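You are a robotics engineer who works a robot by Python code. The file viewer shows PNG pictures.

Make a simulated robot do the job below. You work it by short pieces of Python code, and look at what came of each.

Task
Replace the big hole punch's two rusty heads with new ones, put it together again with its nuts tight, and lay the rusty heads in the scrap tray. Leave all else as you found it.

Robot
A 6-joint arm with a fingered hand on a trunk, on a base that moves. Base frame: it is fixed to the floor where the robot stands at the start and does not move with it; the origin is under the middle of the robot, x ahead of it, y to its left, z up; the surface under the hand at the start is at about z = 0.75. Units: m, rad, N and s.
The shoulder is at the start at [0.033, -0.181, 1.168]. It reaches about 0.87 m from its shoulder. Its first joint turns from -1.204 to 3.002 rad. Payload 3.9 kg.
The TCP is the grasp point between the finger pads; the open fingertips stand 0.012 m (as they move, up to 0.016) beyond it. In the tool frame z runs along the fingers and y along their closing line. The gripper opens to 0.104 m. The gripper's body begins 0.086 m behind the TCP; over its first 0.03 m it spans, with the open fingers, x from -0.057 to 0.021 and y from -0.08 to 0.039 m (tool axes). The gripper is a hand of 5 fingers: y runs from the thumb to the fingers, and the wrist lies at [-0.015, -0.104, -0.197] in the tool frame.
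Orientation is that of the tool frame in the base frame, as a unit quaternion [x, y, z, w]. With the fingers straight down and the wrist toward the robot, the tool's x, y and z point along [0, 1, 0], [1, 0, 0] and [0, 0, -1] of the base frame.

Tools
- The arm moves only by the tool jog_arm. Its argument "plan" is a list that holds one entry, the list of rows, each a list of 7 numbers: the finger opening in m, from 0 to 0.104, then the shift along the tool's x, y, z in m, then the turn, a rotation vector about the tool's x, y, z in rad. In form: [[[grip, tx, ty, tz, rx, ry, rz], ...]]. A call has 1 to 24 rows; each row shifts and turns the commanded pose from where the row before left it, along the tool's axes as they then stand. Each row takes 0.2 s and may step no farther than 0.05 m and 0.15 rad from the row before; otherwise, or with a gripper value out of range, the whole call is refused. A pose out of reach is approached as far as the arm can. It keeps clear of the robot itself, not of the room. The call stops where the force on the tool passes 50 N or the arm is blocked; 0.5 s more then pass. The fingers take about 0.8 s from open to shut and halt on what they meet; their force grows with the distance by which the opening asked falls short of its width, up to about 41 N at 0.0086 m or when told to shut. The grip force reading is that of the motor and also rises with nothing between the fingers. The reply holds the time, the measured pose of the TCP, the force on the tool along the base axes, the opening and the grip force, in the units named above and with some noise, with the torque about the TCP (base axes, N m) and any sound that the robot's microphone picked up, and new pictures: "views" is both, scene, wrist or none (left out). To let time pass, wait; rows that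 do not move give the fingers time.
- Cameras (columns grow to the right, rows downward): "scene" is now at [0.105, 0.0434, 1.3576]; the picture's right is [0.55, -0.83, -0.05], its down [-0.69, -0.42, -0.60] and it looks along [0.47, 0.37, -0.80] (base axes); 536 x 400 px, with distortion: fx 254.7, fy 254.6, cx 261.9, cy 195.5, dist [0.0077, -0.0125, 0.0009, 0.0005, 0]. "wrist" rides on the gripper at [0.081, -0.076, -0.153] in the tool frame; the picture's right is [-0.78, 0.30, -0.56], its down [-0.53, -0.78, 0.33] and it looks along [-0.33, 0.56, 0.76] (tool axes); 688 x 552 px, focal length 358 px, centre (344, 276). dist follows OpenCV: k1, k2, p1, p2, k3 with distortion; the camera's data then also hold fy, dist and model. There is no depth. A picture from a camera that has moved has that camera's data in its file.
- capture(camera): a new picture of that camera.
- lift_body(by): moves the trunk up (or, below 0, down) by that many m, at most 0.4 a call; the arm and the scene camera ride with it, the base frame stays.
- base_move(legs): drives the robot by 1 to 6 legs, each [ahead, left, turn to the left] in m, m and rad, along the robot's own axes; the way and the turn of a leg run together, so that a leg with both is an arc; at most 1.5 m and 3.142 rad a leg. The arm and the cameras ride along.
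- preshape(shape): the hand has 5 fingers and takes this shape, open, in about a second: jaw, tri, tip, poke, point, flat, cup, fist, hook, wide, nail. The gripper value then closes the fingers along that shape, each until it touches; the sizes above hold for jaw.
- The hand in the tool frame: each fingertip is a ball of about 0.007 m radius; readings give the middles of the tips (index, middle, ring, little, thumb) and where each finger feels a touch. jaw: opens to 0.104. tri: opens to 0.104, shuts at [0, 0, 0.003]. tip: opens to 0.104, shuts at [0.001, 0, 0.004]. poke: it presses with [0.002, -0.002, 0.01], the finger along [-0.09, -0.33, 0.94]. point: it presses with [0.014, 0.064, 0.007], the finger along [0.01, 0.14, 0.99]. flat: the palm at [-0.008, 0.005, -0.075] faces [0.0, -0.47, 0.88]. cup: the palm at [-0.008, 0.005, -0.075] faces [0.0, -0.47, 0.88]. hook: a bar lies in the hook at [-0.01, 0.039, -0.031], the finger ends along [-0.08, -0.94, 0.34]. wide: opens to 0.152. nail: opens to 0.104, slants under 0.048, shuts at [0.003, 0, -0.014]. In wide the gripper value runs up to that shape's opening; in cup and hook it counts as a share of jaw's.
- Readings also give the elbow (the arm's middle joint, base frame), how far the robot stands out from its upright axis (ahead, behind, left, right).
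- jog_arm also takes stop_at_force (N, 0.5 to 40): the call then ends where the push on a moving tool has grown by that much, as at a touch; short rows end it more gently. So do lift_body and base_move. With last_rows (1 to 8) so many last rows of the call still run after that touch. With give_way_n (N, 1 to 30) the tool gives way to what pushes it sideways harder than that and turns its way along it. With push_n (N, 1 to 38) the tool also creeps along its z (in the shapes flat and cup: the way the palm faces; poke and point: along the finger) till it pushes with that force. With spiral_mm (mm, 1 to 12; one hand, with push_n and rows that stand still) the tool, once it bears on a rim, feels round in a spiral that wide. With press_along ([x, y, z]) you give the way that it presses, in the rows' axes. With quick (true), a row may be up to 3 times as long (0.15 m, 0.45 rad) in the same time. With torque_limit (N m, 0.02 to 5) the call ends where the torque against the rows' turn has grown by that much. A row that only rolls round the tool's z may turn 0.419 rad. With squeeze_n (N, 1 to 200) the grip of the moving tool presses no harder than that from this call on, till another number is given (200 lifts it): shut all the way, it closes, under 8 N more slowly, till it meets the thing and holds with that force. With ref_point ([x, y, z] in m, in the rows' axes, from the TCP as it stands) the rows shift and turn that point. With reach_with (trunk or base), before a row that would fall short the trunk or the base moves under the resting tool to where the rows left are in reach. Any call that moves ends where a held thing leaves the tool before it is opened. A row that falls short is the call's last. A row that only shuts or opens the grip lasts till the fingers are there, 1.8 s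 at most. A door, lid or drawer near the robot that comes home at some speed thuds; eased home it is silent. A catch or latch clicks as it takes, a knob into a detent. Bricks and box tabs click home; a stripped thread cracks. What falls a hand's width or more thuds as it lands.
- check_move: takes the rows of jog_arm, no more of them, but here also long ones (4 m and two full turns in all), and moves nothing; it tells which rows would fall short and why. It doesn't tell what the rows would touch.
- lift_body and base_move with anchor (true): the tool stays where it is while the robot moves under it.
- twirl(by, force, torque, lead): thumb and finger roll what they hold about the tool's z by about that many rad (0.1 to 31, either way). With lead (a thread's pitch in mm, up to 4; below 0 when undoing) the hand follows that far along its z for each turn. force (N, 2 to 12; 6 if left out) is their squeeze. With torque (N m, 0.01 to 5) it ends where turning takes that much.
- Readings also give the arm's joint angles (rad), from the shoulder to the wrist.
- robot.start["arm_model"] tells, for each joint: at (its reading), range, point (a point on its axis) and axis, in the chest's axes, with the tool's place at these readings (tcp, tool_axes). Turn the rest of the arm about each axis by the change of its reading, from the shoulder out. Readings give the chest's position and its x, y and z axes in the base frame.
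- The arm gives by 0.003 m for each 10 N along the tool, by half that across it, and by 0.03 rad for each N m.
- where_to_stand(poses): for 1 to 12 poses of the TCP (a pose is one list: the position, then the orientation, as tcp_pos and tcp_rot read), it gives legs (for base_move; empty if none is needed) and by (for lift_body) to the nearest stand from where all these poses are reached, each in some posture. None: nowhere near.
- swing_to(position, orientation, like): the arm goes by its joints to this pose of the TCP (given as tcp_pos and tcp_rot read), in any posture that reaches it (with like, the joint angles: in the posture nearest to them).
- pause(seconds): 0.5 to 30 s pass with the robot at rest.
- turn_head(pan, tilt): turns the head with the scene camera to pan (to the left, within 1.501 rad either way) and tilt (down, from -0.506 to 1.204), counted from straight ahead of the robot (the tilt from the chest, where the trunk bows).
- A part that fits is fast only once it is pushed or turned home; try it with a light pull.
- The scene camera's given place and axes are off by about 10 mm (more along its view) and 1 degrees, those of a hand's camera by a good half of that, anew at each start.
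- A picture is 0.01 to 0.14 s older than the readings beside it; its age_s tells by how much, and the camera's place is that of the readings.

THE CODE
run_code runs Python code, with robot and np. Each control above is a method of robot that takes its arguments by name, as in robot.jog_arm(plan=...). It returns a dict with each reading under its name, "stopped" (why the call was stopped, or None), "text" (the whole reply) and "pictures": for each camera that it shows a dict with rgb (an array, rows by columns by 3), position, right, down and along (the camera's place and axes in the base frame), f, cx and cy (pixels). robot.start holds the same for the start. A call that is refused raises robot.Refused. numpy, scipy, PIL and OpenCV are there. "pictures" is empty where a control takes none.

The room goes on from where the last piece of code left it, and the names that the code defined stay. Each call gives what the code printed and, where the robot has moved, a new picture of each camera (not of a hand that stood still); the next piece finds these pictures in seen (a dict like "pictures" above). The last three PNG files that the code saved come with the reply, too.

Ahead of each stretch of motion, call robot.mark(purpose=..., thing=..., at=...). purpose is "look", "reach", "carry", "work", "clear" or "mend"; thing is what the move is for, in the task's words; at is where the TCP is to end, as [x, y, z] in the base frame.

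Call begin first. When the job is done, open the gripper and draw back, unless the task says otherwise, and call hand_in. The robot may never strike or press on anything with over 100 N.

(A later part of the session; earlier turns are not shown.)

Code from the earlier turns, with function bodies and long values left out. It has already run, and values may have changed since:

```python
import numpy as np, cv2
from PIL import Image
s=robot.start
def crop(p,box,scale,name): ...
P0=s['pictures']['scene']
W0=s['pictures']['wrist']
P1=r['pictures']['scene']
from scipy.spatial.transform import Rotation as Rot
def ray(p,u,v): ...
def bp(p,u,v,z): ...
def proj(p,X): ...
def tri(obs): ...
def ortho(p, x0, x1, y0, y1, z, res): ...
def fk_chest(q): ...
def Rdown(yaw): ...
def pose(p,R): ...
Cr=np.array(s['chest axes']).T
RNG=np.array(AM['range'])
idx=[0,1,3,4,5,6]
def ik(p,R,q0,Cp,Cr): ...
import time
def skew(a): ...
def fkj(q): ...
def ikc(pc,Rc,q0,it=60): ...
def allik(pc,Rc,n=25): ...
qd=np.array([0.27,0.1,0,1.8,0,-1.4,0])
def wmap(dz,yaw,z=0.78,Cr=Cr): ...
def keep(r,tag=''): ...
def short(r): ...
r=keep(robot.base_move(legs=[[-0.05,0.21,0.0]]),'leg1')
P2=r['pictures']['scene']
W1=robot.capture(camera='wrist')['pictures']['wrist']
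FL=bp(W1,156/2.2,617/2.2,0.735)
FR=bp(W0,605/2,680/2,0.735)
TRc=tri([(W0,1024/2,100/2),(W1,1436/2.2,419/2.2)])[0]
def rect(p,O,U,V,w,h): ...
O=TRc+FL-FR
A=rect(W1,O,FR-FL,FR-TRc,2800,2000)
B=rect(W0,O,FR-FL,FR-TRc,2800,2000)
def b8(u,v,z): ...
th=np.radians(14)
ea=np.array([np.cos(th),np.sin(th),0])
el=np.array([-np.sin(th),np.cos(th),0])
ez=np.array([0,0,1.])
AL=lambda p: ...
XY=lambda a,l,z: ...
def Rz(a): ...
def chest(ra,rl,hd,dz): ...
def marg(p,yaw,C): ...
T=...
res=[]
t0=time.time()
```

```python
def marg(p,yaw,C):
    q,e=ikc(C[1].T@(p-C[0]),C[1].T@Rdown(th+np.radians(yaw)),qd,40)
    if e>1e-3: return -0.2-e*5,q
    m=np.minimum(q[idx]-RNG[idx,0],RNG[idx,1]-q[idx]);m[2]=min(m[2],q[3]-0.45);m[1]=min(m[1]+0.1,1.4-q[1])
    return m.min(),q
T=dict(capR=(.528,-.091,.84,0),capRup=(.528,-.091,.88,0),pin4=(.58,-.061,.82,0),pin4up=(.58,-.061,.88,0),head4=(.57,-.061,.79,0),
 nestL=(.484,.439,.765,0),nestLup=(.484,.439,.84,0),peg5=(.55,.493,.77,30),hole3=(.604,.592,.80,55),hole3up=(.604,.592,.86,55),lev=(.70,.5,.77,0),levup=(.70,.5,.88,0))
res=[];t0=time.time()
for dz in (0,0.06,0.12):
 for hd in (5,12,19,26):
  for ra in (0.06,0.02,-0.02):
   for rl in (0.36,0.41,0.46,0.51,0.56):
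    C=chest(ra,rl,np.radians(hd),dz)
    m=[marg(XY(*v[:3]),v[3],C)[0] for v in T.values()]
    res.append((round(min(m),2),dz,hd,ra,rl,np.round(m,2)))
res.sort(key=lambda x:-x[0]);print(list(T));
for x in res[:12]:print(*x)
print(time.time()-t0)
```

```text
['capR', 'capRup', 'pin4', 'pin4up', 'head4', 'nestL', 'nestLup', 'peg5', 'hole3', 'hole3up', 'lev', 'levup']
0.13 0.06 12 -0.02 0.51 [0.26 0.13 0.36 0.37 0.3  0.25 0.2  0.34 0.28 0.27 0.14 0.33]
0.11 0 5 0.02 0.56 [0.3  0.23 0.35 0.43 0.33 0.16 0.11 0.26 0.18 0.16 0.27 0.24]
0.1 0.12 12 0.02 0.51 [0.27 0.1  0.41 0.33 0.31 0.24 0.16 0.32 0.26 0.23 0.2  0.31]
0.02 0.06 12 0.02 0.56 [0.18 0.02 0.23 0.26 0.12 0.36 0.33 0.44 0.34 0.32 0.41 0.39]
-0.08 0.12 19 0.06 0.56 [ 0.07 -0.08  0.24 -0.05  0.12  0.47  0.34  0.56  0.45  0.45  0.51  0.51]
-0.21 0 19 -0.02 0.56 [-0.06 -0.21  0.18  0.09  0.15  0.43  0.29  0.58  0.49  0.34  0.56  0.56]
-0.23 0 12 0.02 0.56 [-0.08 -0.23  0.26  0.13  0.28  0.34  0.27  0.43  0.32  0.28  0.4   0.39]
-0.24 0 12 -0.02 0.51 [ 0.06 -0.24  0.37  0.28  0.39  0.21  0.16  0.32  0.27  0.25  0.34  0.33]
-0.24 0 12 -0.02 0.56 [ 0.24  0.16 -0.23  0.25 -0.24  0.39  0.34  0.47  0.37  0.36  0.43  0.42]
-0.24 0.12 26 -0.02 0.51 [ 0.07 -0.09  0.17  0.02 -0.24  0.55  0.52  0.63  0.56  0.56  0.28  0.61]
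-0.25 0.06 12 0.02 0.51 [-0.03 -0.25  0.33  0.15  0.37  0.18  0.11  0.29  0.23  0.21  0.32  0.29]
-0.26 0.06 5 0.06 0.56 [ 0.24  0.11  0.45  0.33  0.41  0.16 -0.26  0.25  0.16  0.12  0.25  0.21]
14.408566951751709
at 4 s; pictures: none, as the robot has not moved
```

```python
def leg(frm,to):
    # twist that takes planar pose frm to pose to
    d=Rz(-frm[2])[:2,:2]@(np.array(to[:2])-np.array(frm[:2]));w=to[2]-frm[2]
    if abs(w)<1e-6: return [float(d[0]),float(d[1]),0.0]
    V=np.array([[np.sin(w),-(1-np.cos(w))],[1-np.cos(w),np.sin(w)]])/w
    v=np.linalg.solve(V,d);return [float(v[0]),float(v[1]),float(w)]
def stand(ra,rl,hd): p=XY(ra,rl,0);return [p[0],p[1],th+np.radians(hd)]
cur=r['robot x, y, heading'];mid=stand(0.0,0.40,-8);S1=stand(-0.01,0.48,12)
L=[leg(cur,mid),leg(mid,S1)];print(L,S1)
robot.mark(purpose='reach',thing='big hole punch',at=list(XY(0.6,0.12,1.0)))
r=keep(robot.lift_body(by=0.06));short(r);print(r['chest position'],r['chest axes'])
r=keep(robot.base_move(legs=L),'S1');print(r['text'])
P3=r['pictures']['scene']
W2=robot.capture(camera='wrist')['pictures']['wrist']
crop(W2,(0,0,688,552),2.2,'a.png');crop(P3,(0,0,536,400),3,'b.png')
```

```text
[[-0.037774840581429006, 0.18147309067864384, 0.11171975511965979], [-0.007238642879306021, 0.08070939561442717, 0.34906585039886595]] [np.float64(-0.12582546715060047), np.float64(0.46332272965648164), np.float64(0.4537856055185257)]
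{'stopped': None, 'clock': 5.4, 'tcp_pos': [0.4782, -0.2682, 0.9958], 'tcp_rot': [0.707, 0.707, 0.0, -0.001], 'force': [-0.5, -0.3, -0.6], 'ft_torque': [0.01, -0.03, -0.01], 'grip_width': 0.1038, 'grip_force': 0.1, 'joint angles': [-0.579, 2.173, 0.0, 1.735, 1.606, -0.248, 0.586], 'robot x, y, heading': [-0.0501, 0.2087, -0.007]}
[-0.0683, 0.2043, 1.2278] [[0.9991, 0.0, -0.0434], [0.0002, 1.0, 0.0041], [0.0434, -0.0042, 0.999]]
clock: 8.5
tcp_pos: [0.5588, 0.2707, 0.999]
tcp_rot: [0.528, 0.849, 0.001, -0.001]
force: [0.9, 0.0, 1.0]
ft_torque: [-0.05, -0.01, 0.01]
grip_width: 0.1038
grip_force: 0.0
shape: jaw
fingertips: [[0.0062, 0.058, 0.0022], [-0.0114, 0.0596, 0.004], [-0.0279, 0.0588, -0.0006], [-0.0434, 0.0577, -0.0191], [-0.0003, -0.06, 0.0014]]
joint angles: [-0.576, 2.178, 0.0, 1.735, 1.625, -0.25, 0.571]
elbow: [0.2133, 0.1266, 1.3645]
trunk travel left (down, up): [-0.333, 0.124]
robot x, y, heading: [-0.1269, 0.4656, 0.456]
stands out: [0.605, 0.308, 0.296, 0.54]
chest position: [-0.1413, 0.4535, 1.229]
chest axes: [[0.896, 0.4419, -0.0434], [-0.4422, 0.8969, 0.0034], [0.0405, 0.0161, 0.9991]]
head pan, tilt: [-0.449, 0.75]
at 9 s; pictures: scene, wrist, a.png, b.png
```

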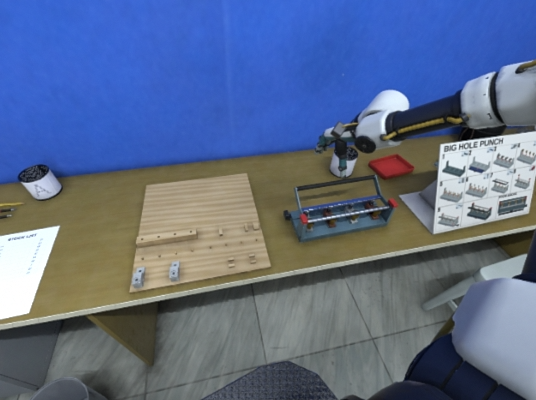

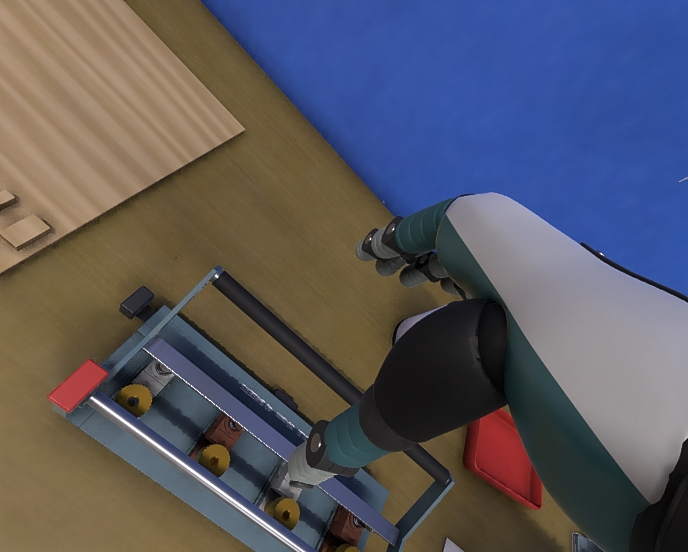

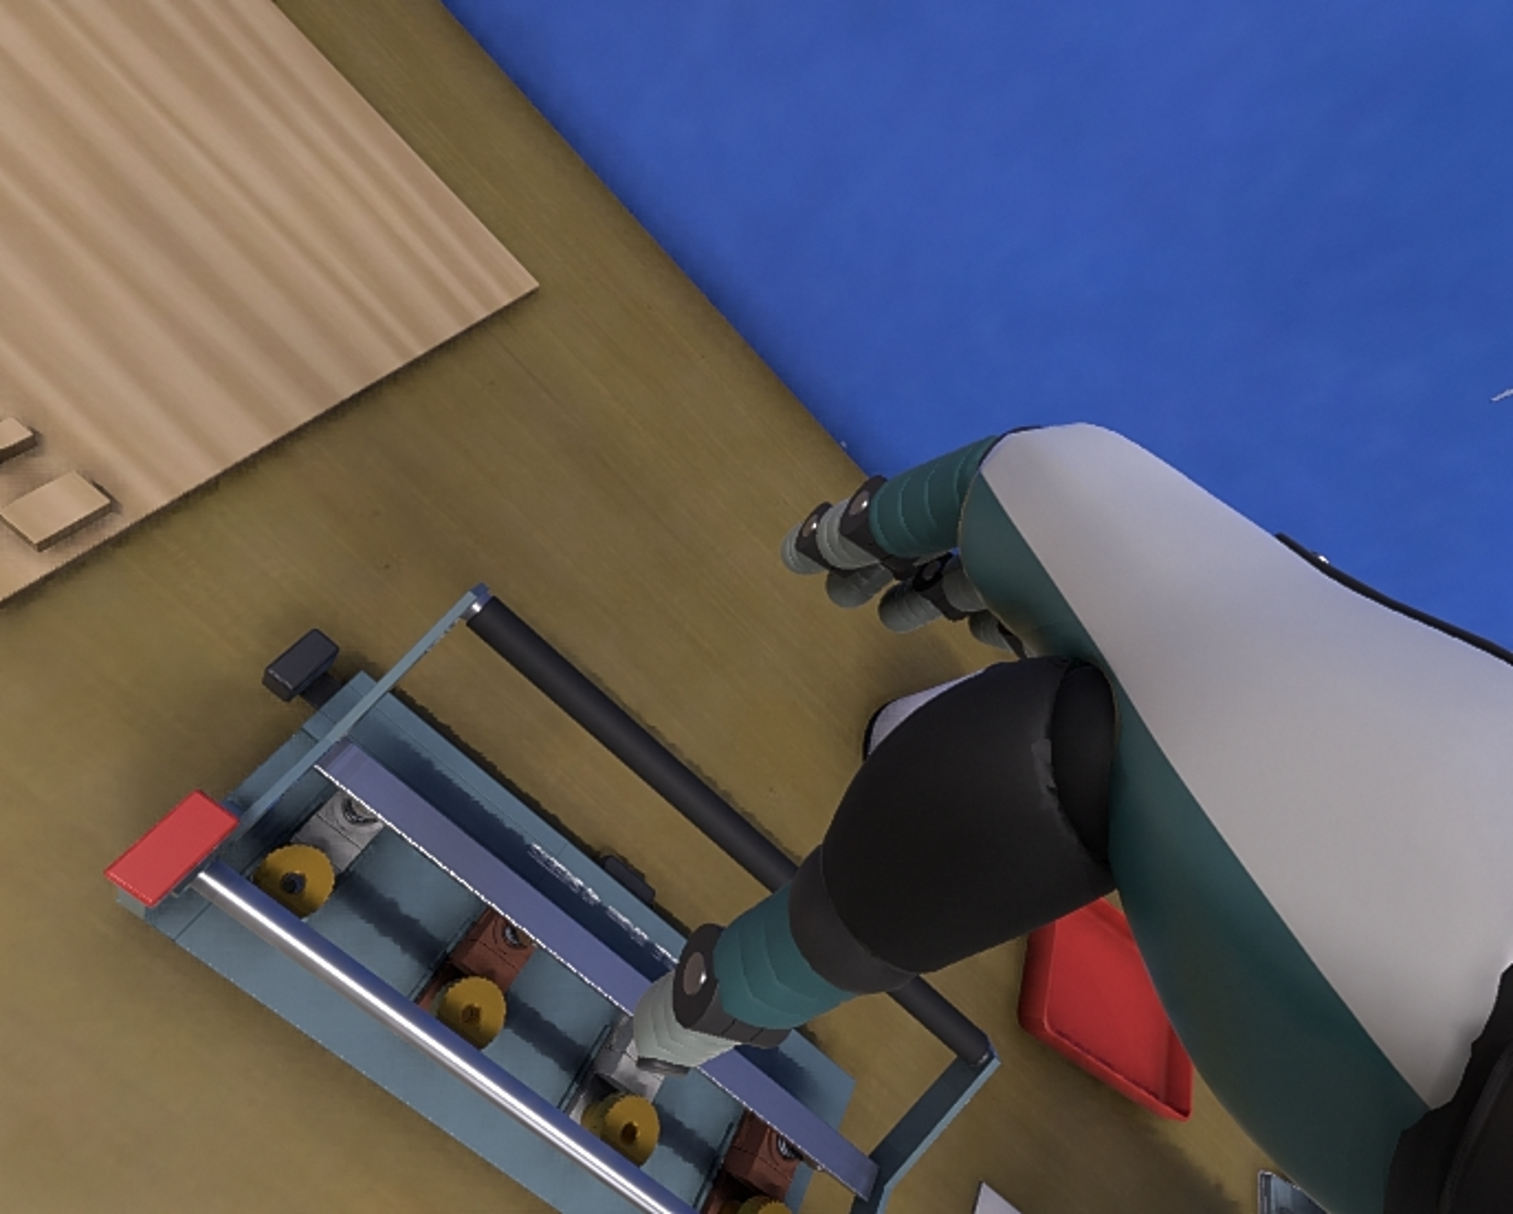

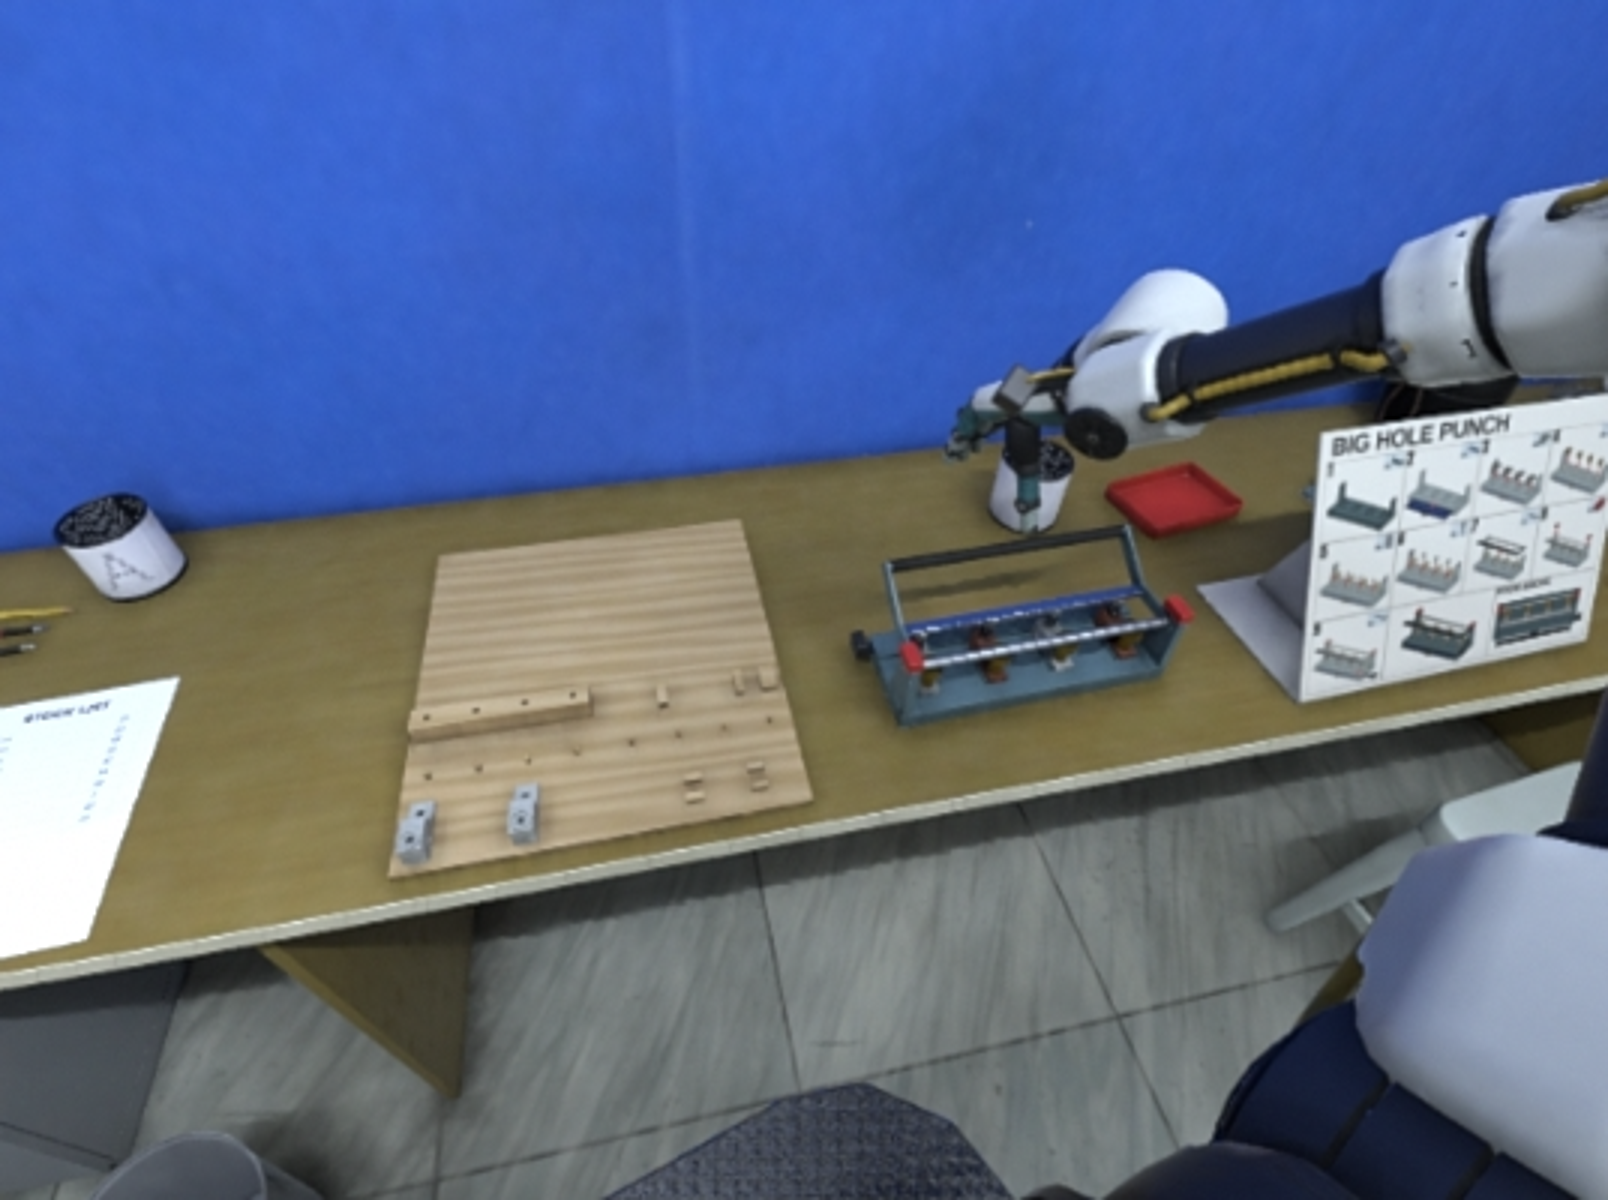

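```python
def CH(r):
    R=np.array(r['chest axes']).T;u,_,v=np.linalg.svd(R);return np.array(r['chest position']),u@v
C=CH(r)
def ikw(p,R,q0=qd,C_=None):
    c=C_ or C
    return ikc(c[1].T@(np.array(p)-c[0]),c[1].T@R,q0)
tgt=XY(0.50,0.235,0.93)
q1,e=ikw(tgt,Rdown(th));print(q1,e)
qa=np.array(r['joint angles'])
for t in np.linspace(0,1,11):
    p,R,_,P=fkj(qa+(q1-qa)*t);print(round(t,1),AL(C[0]+C[1]@p),AL((C[1]@R)[:,2]),'elbow',AL(C[0]+C[1]@P[2]),'wrist',AL(C[0]+C[1]@P[4]))
print(allik(C[1].T@(tgt-C[0]),C[1].T@Rdown(th)))
for n,(u,v,z) in dict(c1=(200,790,.845),c2=(239,821,.845),c3=(147,905,.845),c4=(105,873,.845),n1=(294,880,.81),n2=(471,1012,.81),n3=(623,1129,.81),bc=(539,287,.755)).items(): print(n,AL(bp(W2,u/2.2,v/2.2,z)))
```

```text
[ 0.145   0.6025  0.      2.1791  0.3895 -1.6018  0.5001] 7.323998026529634e-05
0.0 [0.6042 0.1313 1.0027] [ 0.0016 -0.0017 -1.    ] elbow [0.2359 0.0725 1.3651] wrist [0.5051 0.0946 1.1999]
0.1 [0.5758 0.1091 0.9836] [-0.0411 -0.0156 -0.999 ] elbow [0.2087 0.0397 1.336 ] wrist [0.4847 0.0768 1.1854]
0.2 [0.5513 0.0976 0.9637] [-0.0725 -0.0261 -0.997 ] elbow [0.1832 0.0148 1.2997] wrist [0.4663 0.0682 1.1686]
0.3 [0.5318 0.0955 0.9446] [-0.0916 -0.035  -0.9952] elbow [ 0.1609 -0.0013  1.2578] wrist [0.4505 0.0683 1.1513]
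0.4 [0.5177 0.1016 0.9279] [-0.0983 -0.0426 -0.9942] elbow [ 0.1429 -0.0082  1.2117] wrist [0.4377 0.0764 1.1353]
0.5 [0.5088 0.1145 0.9149] [-0.0938 -0.0487 -0.9944] elbow [ 0.13   -0.0057  1.1635] wrist [0.4276 0.0913 1.1221]
0.6 [0.5042 0.1327 0.9068] [-0.0803 -0.052  -0.9954] elbow [0.1226 0.0064 1.1152] wrist [0.4198 0.1116 1.113 ]
0.7 [0.5028 0.1551 0.9044] [-0.0608 -0.0509 -0.9969] elbow [0.1209 0.0276 1.0688] wrist [0.4136 0.1361 1.1088]
0.8 [0.5028 0.1802 0.9078] [-0.0386 -0.0434 -0.9983] elbow [0.1243 0.0572 1.0263] wrist [0.4081 0.1633 1.1098]
0.9 [0.5024 0.2071 0.9166] [-0.0172 -0.0273 -0.9995] elbow [0.1323 0.0946 0.9897] wrist [0.4024 0.1917 1.1161]
1.0 [0.5   0.235 0.93 ] [-0.     -0.0002 -1.    ] elbow [0.1437 0.1384 0.9603] wrist [0.3956 0.22   1.1273]
[array([ 0.1584,  1.0674,  0.    ,  1.9407, -2.3383,  1.2997, -2.5941]), array([-0.6887,  2.5151,  0.    ,  1.9667, -2.4933,  0.3754, -1.0716]), array([ 0.1451,  0.6025,  0.    ,  2.179 ,  0.3897, -1.6017,  0.5003]), array([-0.6698,  1.9869,  0.    ,  2.1833,  0.4123, -0.6831,  1.8136])]
c1 [0.5495 0.2191 0.845 ]
c2 [0.5492 0.204  0.845 ]
c3 [0.5182 0.2046 0.845 ]
c4 [0.5186 0.2194 0.845 ]
n1 [0.5491 0.1777 0.81  ]
n2 [0.5495 0.0955 0.81  ]
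n3 [0.549  0.0157 0.81  ]
bc [0.8952 0.3228 0.755 ]
at 9 s; pictures: none, as the robot has not moved
```

```python
tgt=XY(0.531,0.211,0.925)
q1,e=ikw(tgt,Rdown(th));print(q1,e)
print([np.round(AL(C[0]+C[1]@fkj(qa+(q1-qa)*t)[0]),3) for t in (0.3,0.5,0.7,0.9)])
robot.mark(purpose='reach',thing='left red cap',at=list(tgt))
pz=pose(tgt,Rdown(th))
r=keep(robot.swing_to(position=pz[:3],orientation=pz[3:],like=[float(x) for x in q1]));short(r)
r=keep(robot.preshape(shape='tip'));print(r['text'])
c=robot.capture(camera='wrist');print(c.keys());W3=c['pictures']['wrist']
crop(W3,(0,0,688,552),2.2,'a.png')
```

```text
[ 0.2004  0.6503  0.      2.0456  0.4477 -1.5223  0.4612] 7.531694934599644e-05
[array([0.546, 0.082, 0.959]), array([0.528, 0.092, 0.929]), array([0.525, 0.127, 0.912]), array([0.53 , 0.18 , 0.916])]
{'stopped': None, 'clock': 13.2, 'tcp_pos': [0.4636, 0.3328, 0.9245], 'tcp_rot': [0.615, 0.788, -0.002, -0.001], 'force': [0.3, -0.8, -0.4], 'ft_torque': [0.0, -0.03, 0.0], 'grip_width': 0.1038, 'grip_force': 0.0, 'joint angles': [0.206, 0.637, 0.0, 2.053, 0.438, -1.538, 0.456], 'robot x, y, heading': [-0.1269, 0.4655, 0.456]}
clock: 14.1
tcp_pos: [0.4634, 0.3329, 0.9249]
tcp_rot: [0.615, 0.788, -0.002, -0.001]
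force: [0.0, 0.2, -0.6]
ft_torque: [0.04, -0.01, -0.02]
grip_width: 0.1035
grip_force: 0.1
shape: tip
fingertips: [[0.0004, 0.0578, 0.002], [-0.0089, -0.0043, -0.0422], [-0.0247, -0.0086, -0.0495], [-0.0364, -0.0086, -0.0565], [-0.0003, -0.06, 0.0014]]
joint angles: [0.206, 0.639, 0.0, 2.054, 0.438, -1.539, 0.456]
elbow: [0.1256, 0.1655, 0.9732]
trunk travel left (down, up): [-0.333, 0.124]
robot x, y, heading: [-0.1269, 0.4655, 0.456]
stands out: [0.539, 0.308, 0.296, 0.456]
chest position: [-0.1416, 0.452, 1.2298]
chest axes: [[0.8961, 0.4418, -0.0422], [-0.4421, 0.897, 0.0033], [0.0393, 0.0157, 0.9991]]
head pan, tilt: [-0.449, 0.75]
dict_keys(['stopped', 'text', 'taken', 'pictures'])
at 14 s; pictures: scene, wrist, a.png
```

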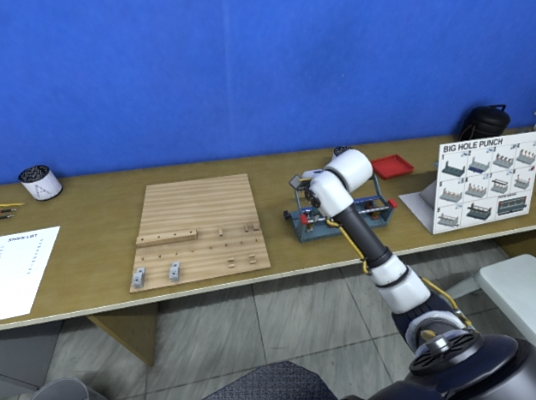

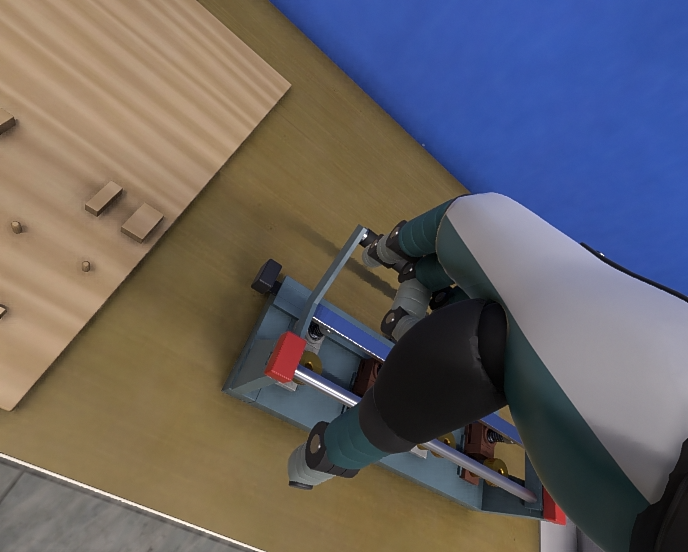

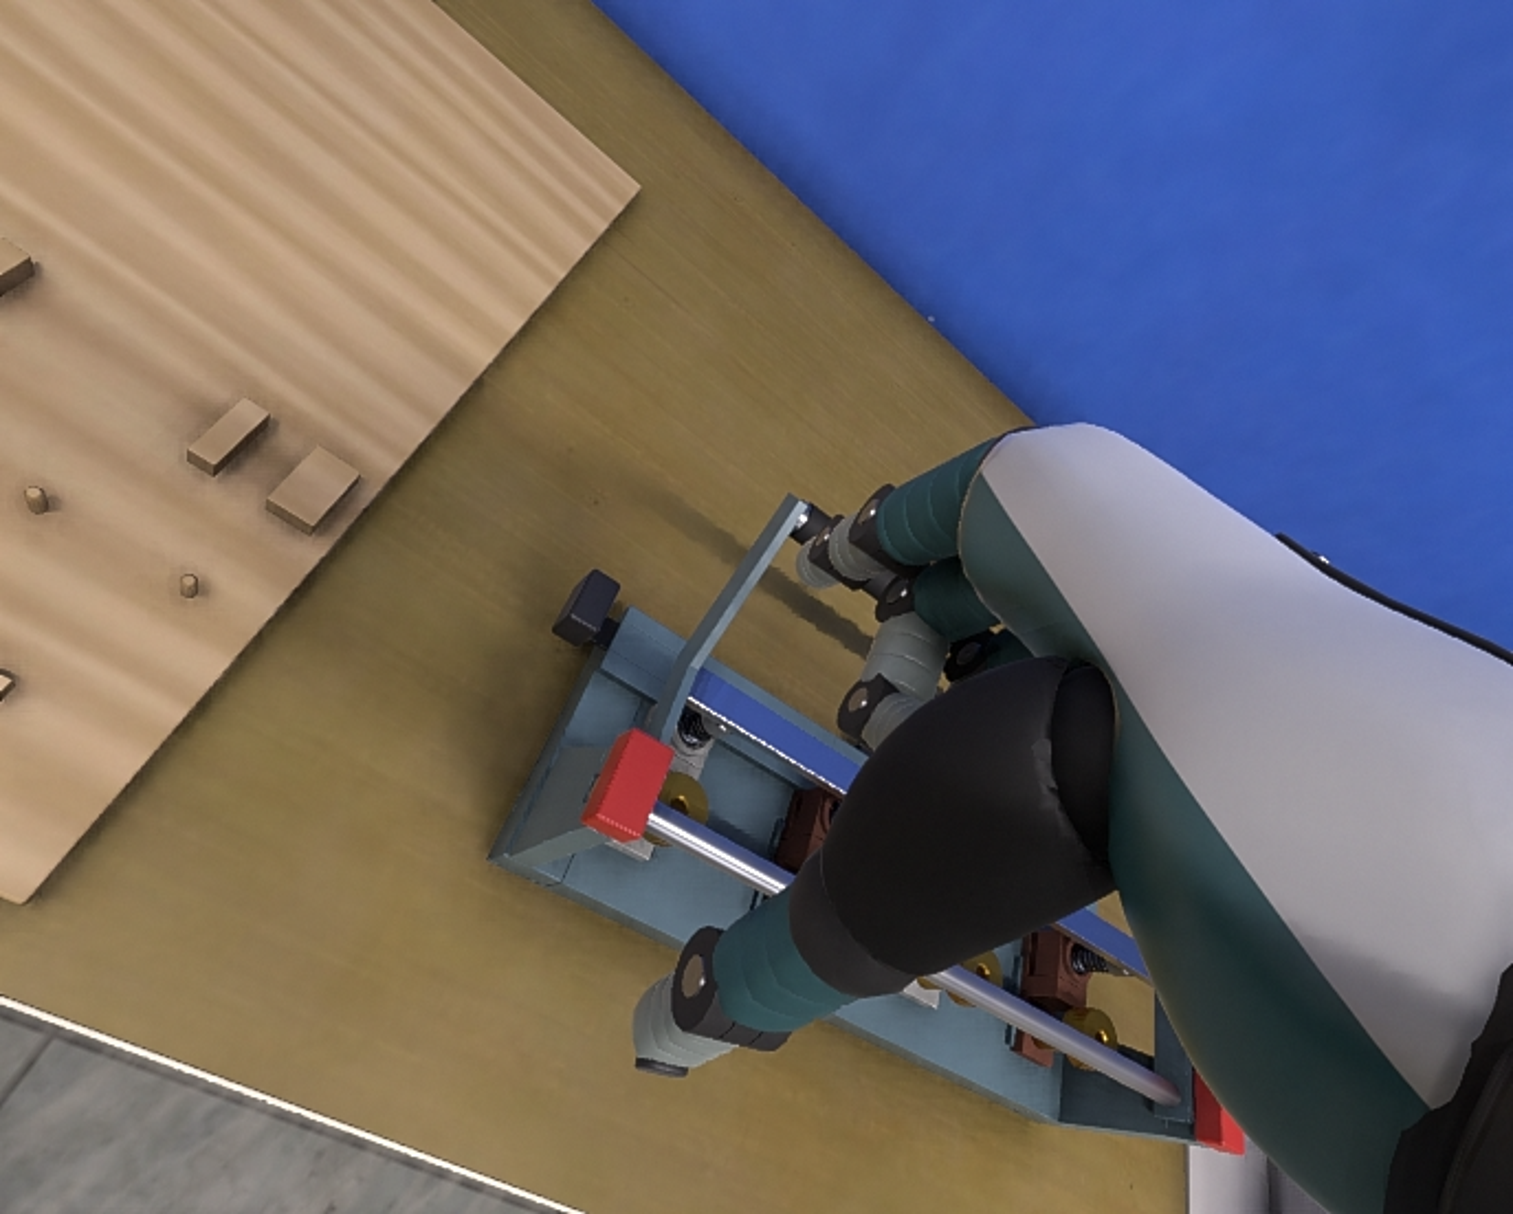

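```python
def T2(n,*obs,s=2.2):
    X,res=tri([(p,u/s,v/s) for p,u,v in obs]);print(n,AL(X),[list(map(float,x)) for x in res]);return X
T2('cap c1',(W2,200,790),(W3,632,728))
T2('cap c2',(W2,239,821),(W3,673,749))
T2('cap c3',(W2,147,905),(W3,641,836))
T2('cap c4',(W2,105,873),(W3,598,815))
T2('board corner',(W2,539,287),(W3,641,187))
T2('rest c1',(W2,75,470),(W3,318,446))
T2('rest c2',(W2,111,503),(W3,360,473))
T2('rest c3',(W2,37,546),(W3,311,527))
T2('base far-left',(W2,361,671),(W3,631,607))
T2('nut1',(W2,294,882),(W3,680,806))
T2('nut3',(W2,627,1131),(W3,982,972))
T2('speck',(W2,843,444),(W3,930,319))
T2('knob',(W2,315,629),(W3,595,570))
crop(W3,(215,200,400,420),7,'a.png');crop(W2,(30,250,260,490),6,'b.png');crop(W3,(410,390,580,540),7,'c.png')
```

```text
cap c1 [0.5495 0.219  0.8548] [[0.4, -2.1], [0.2, 2.0]]
cap c2 [0.5492 0.2044 0.8572] [[0.5, -2.5], [0.3, 2.4]]
cap c3 [0.5193 0.2047 0.8603] [[0.7, -2.7], [0.3, 2.5]]
cap c4 [0.5196 0.2188 0.8584] [[0.7, -2.4], [0.2, 2.3]]
board corner [0.8912 0.3222 0.7608] [[-0.1, -1.2], [0.2, 1.3]]
rest c1 [0.6221 0.3551 0.7689] [[-0.2, -1.2], [0.3, 1.3]]
rest c2 [0.6214 0.3373 0.7689] [[-0.2, -1.7], [0.4, 1.7]]
rest c3 [0.592  0.3385 0.7665] [[-0.1, -1.9], [0.4, 2.0]]
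base far-left [0.6301 0.2188 0.7817] [[0.0, -1.0], [0.1, 1.0]]
nut1 [0.5488 0.1781 0.8179] [[0.3, -1.6], [0.2, 1.5]]
nut3 [0.5488 0.0199 0.8214] [[0.1, -1.2], [0.3, 1.0]]
speck [1.0157 0.1004 0.7543] [[0.0, -0.4], [0.0, 0.4]]
knob [0.6268 0.2427 0.7962] [[0.0, -1.3], [0.2, 1.3]]
at 14 s; pictures: a.png, b.png, c.png
```

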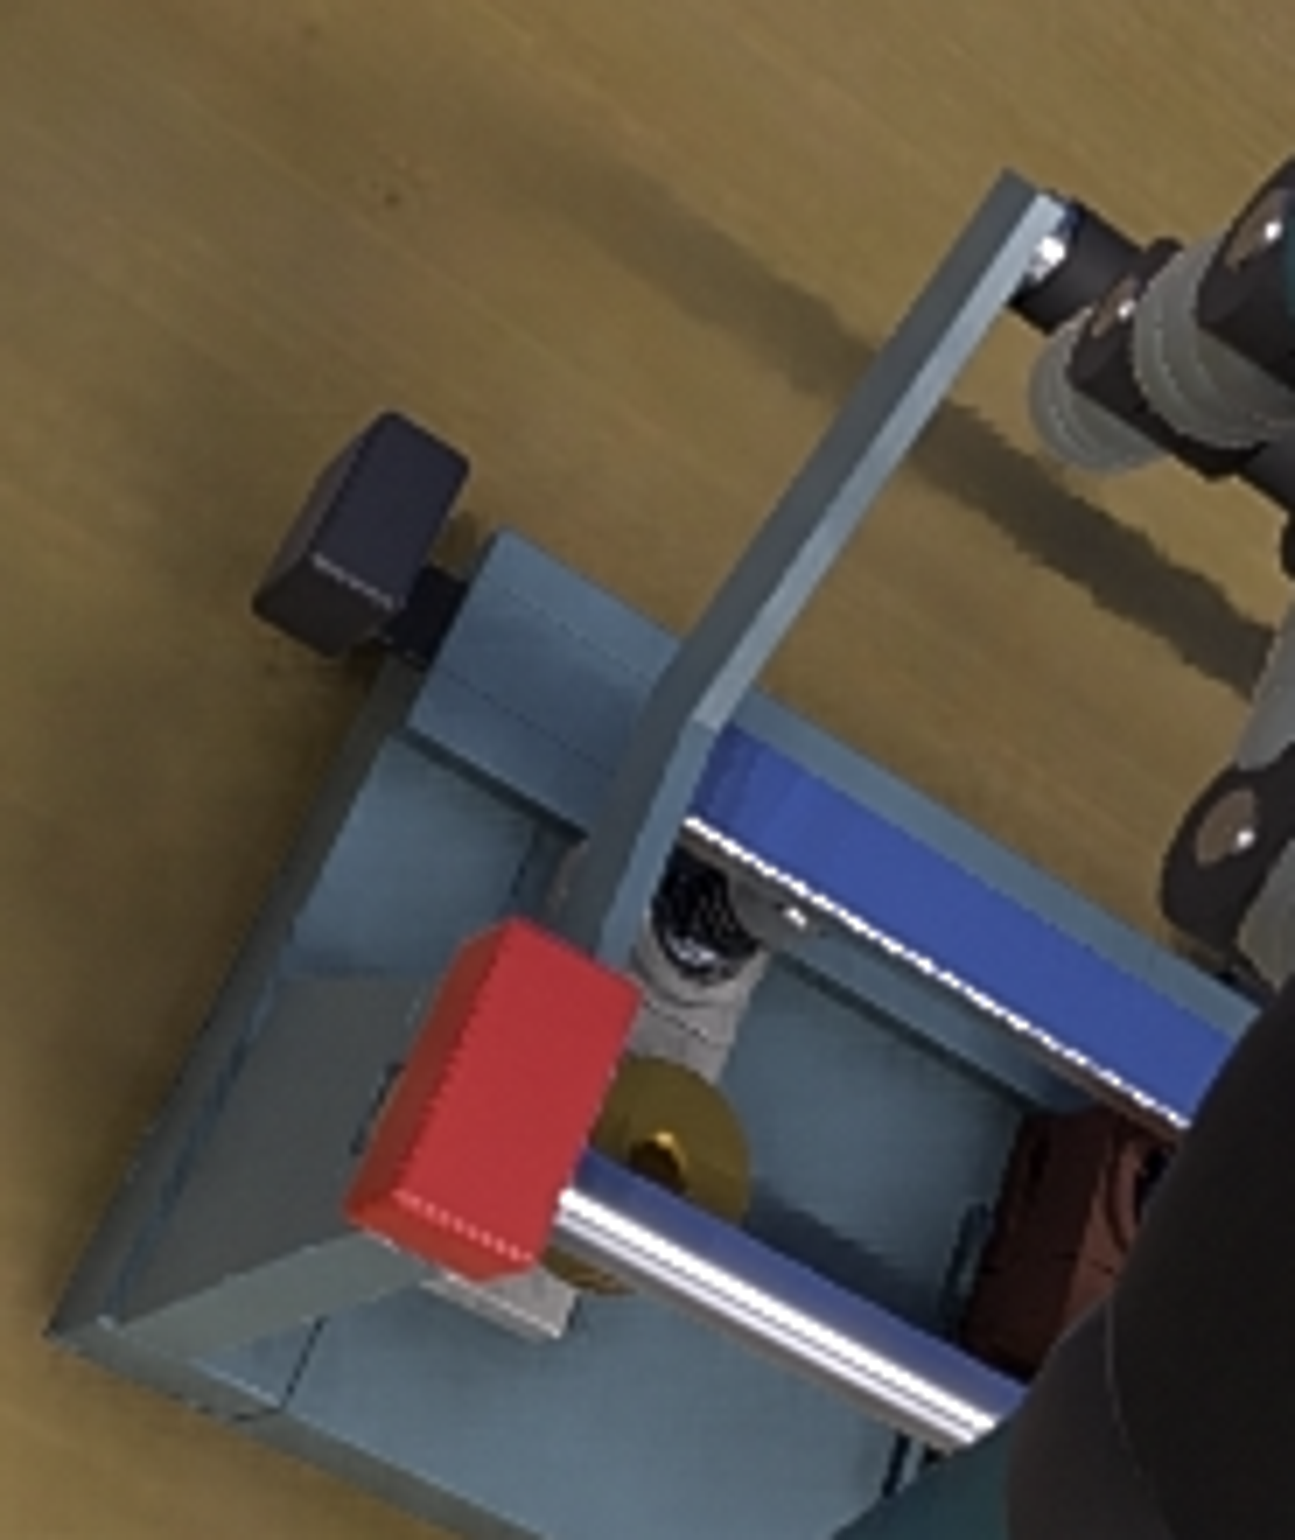

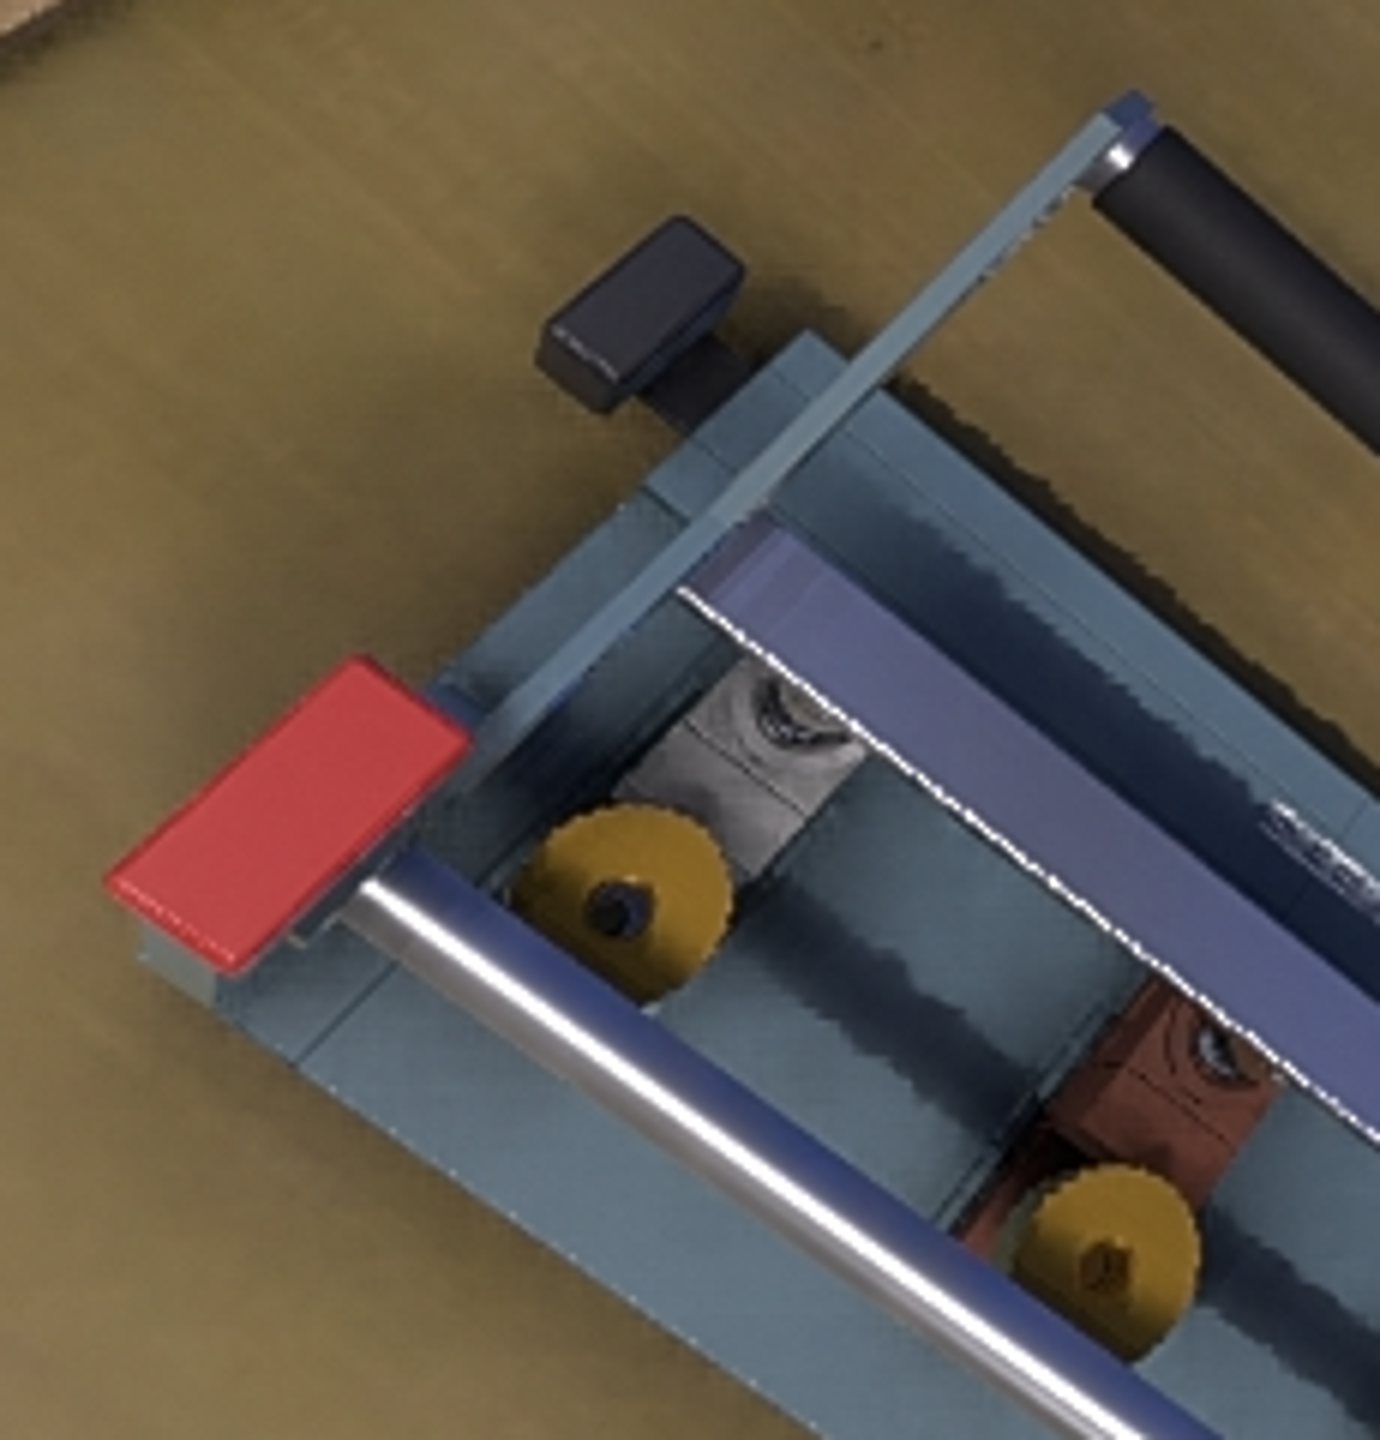

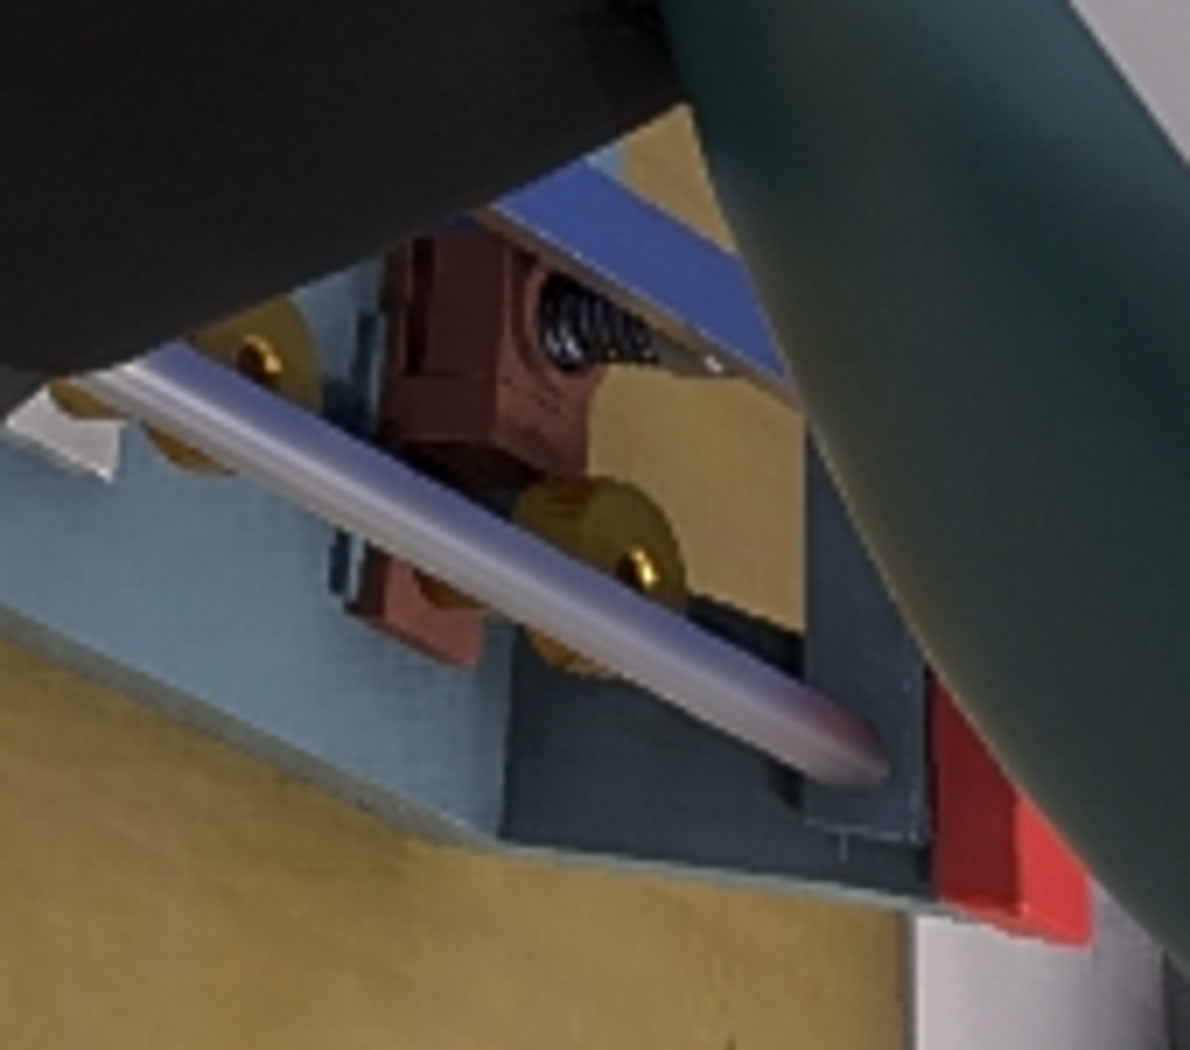

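```python
def camR(p): 
    R=np.stack([p['right'],p['down'],p['along']],1);u,_,v=np.linalg.svd(R);return u@v
def toolR(r): return Rot.from_quat(r['tcp_rot']).as_matrix()
# nominal mount
print(toolR(r).T@(W3['position']-np.array(r['tcp_pos'])),toolR(r).T@camR(W3))
print(toolR(s).T@(W0['position']-np.array(s['tcp_pos'])),toolR(s).T@camR(W0))
print(W3['position'].tolist(),W3['right'].tolist(),W3['f'])
MT=toolR(r).T@(W3['position']-np.array(r['tcp_pos']));MR=toolR(r).T@camR(W3)
def draw(p,box,scale,name,circles=(),lines=(),pts=()):
    im=np.array(Image.fromarray(p['rgb']).crop(box).resize((int((box[2]-box[0])*scale),int((box[3]-box[1])*scale)),Image.BICUBIC))
    f=lambda X:((proj(p,np.array(X))-box[:2])*scale*16).astype(np.int32)
    for X,rad in circles:
        c=f(X)[0];d=(np.array(X)-p['position'])@p['along']
        cv2.circle(im,tuple(map(int,c)),int(rad/d*p['f']*scale*16),(0,255,0),1,cv2.LINE_AA,4)
    for L in lines: cv2.polylines(im,[f(L)],False,(0,255,0),1,cv2.LINE_AA,4)
    for X in pts: cv2.circle(im,tuple(map(int,f(X)[0])),3*16,(0,255,255),-1,cv2.LINE_AA,4)
    if name: Image.fromarray(im).save(name)
    return im
tips=[np.array(r['tcp_pos'])+toolR(r)@np.array(t) for t in r['fingertips']]
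draw(W3,(260,200,460,510),4.5,'a.png',circles=[(t,0.007) for t in tips])
```

```text
[ 0.0811 -0.0759 -0.1524] [[-0.7767 -0.5345 -0.3331]
 [ 0.2952 -0.7762  0.5571]
 [-0.5563  0.3344  0.7607]]
[ 0.0809 -0.0769 -0.1517] [[-0.7756 -0.5358 -0.3338]
 [ 0.2958 -0.7756  0.5576]
 [-0.5576  0.3338  0.76  ]]
[0.3707, 0.3934, 1.0776] [0.4773, -0.6807, 0.5557] 358.5
at 14 s; pictures: a.png
```

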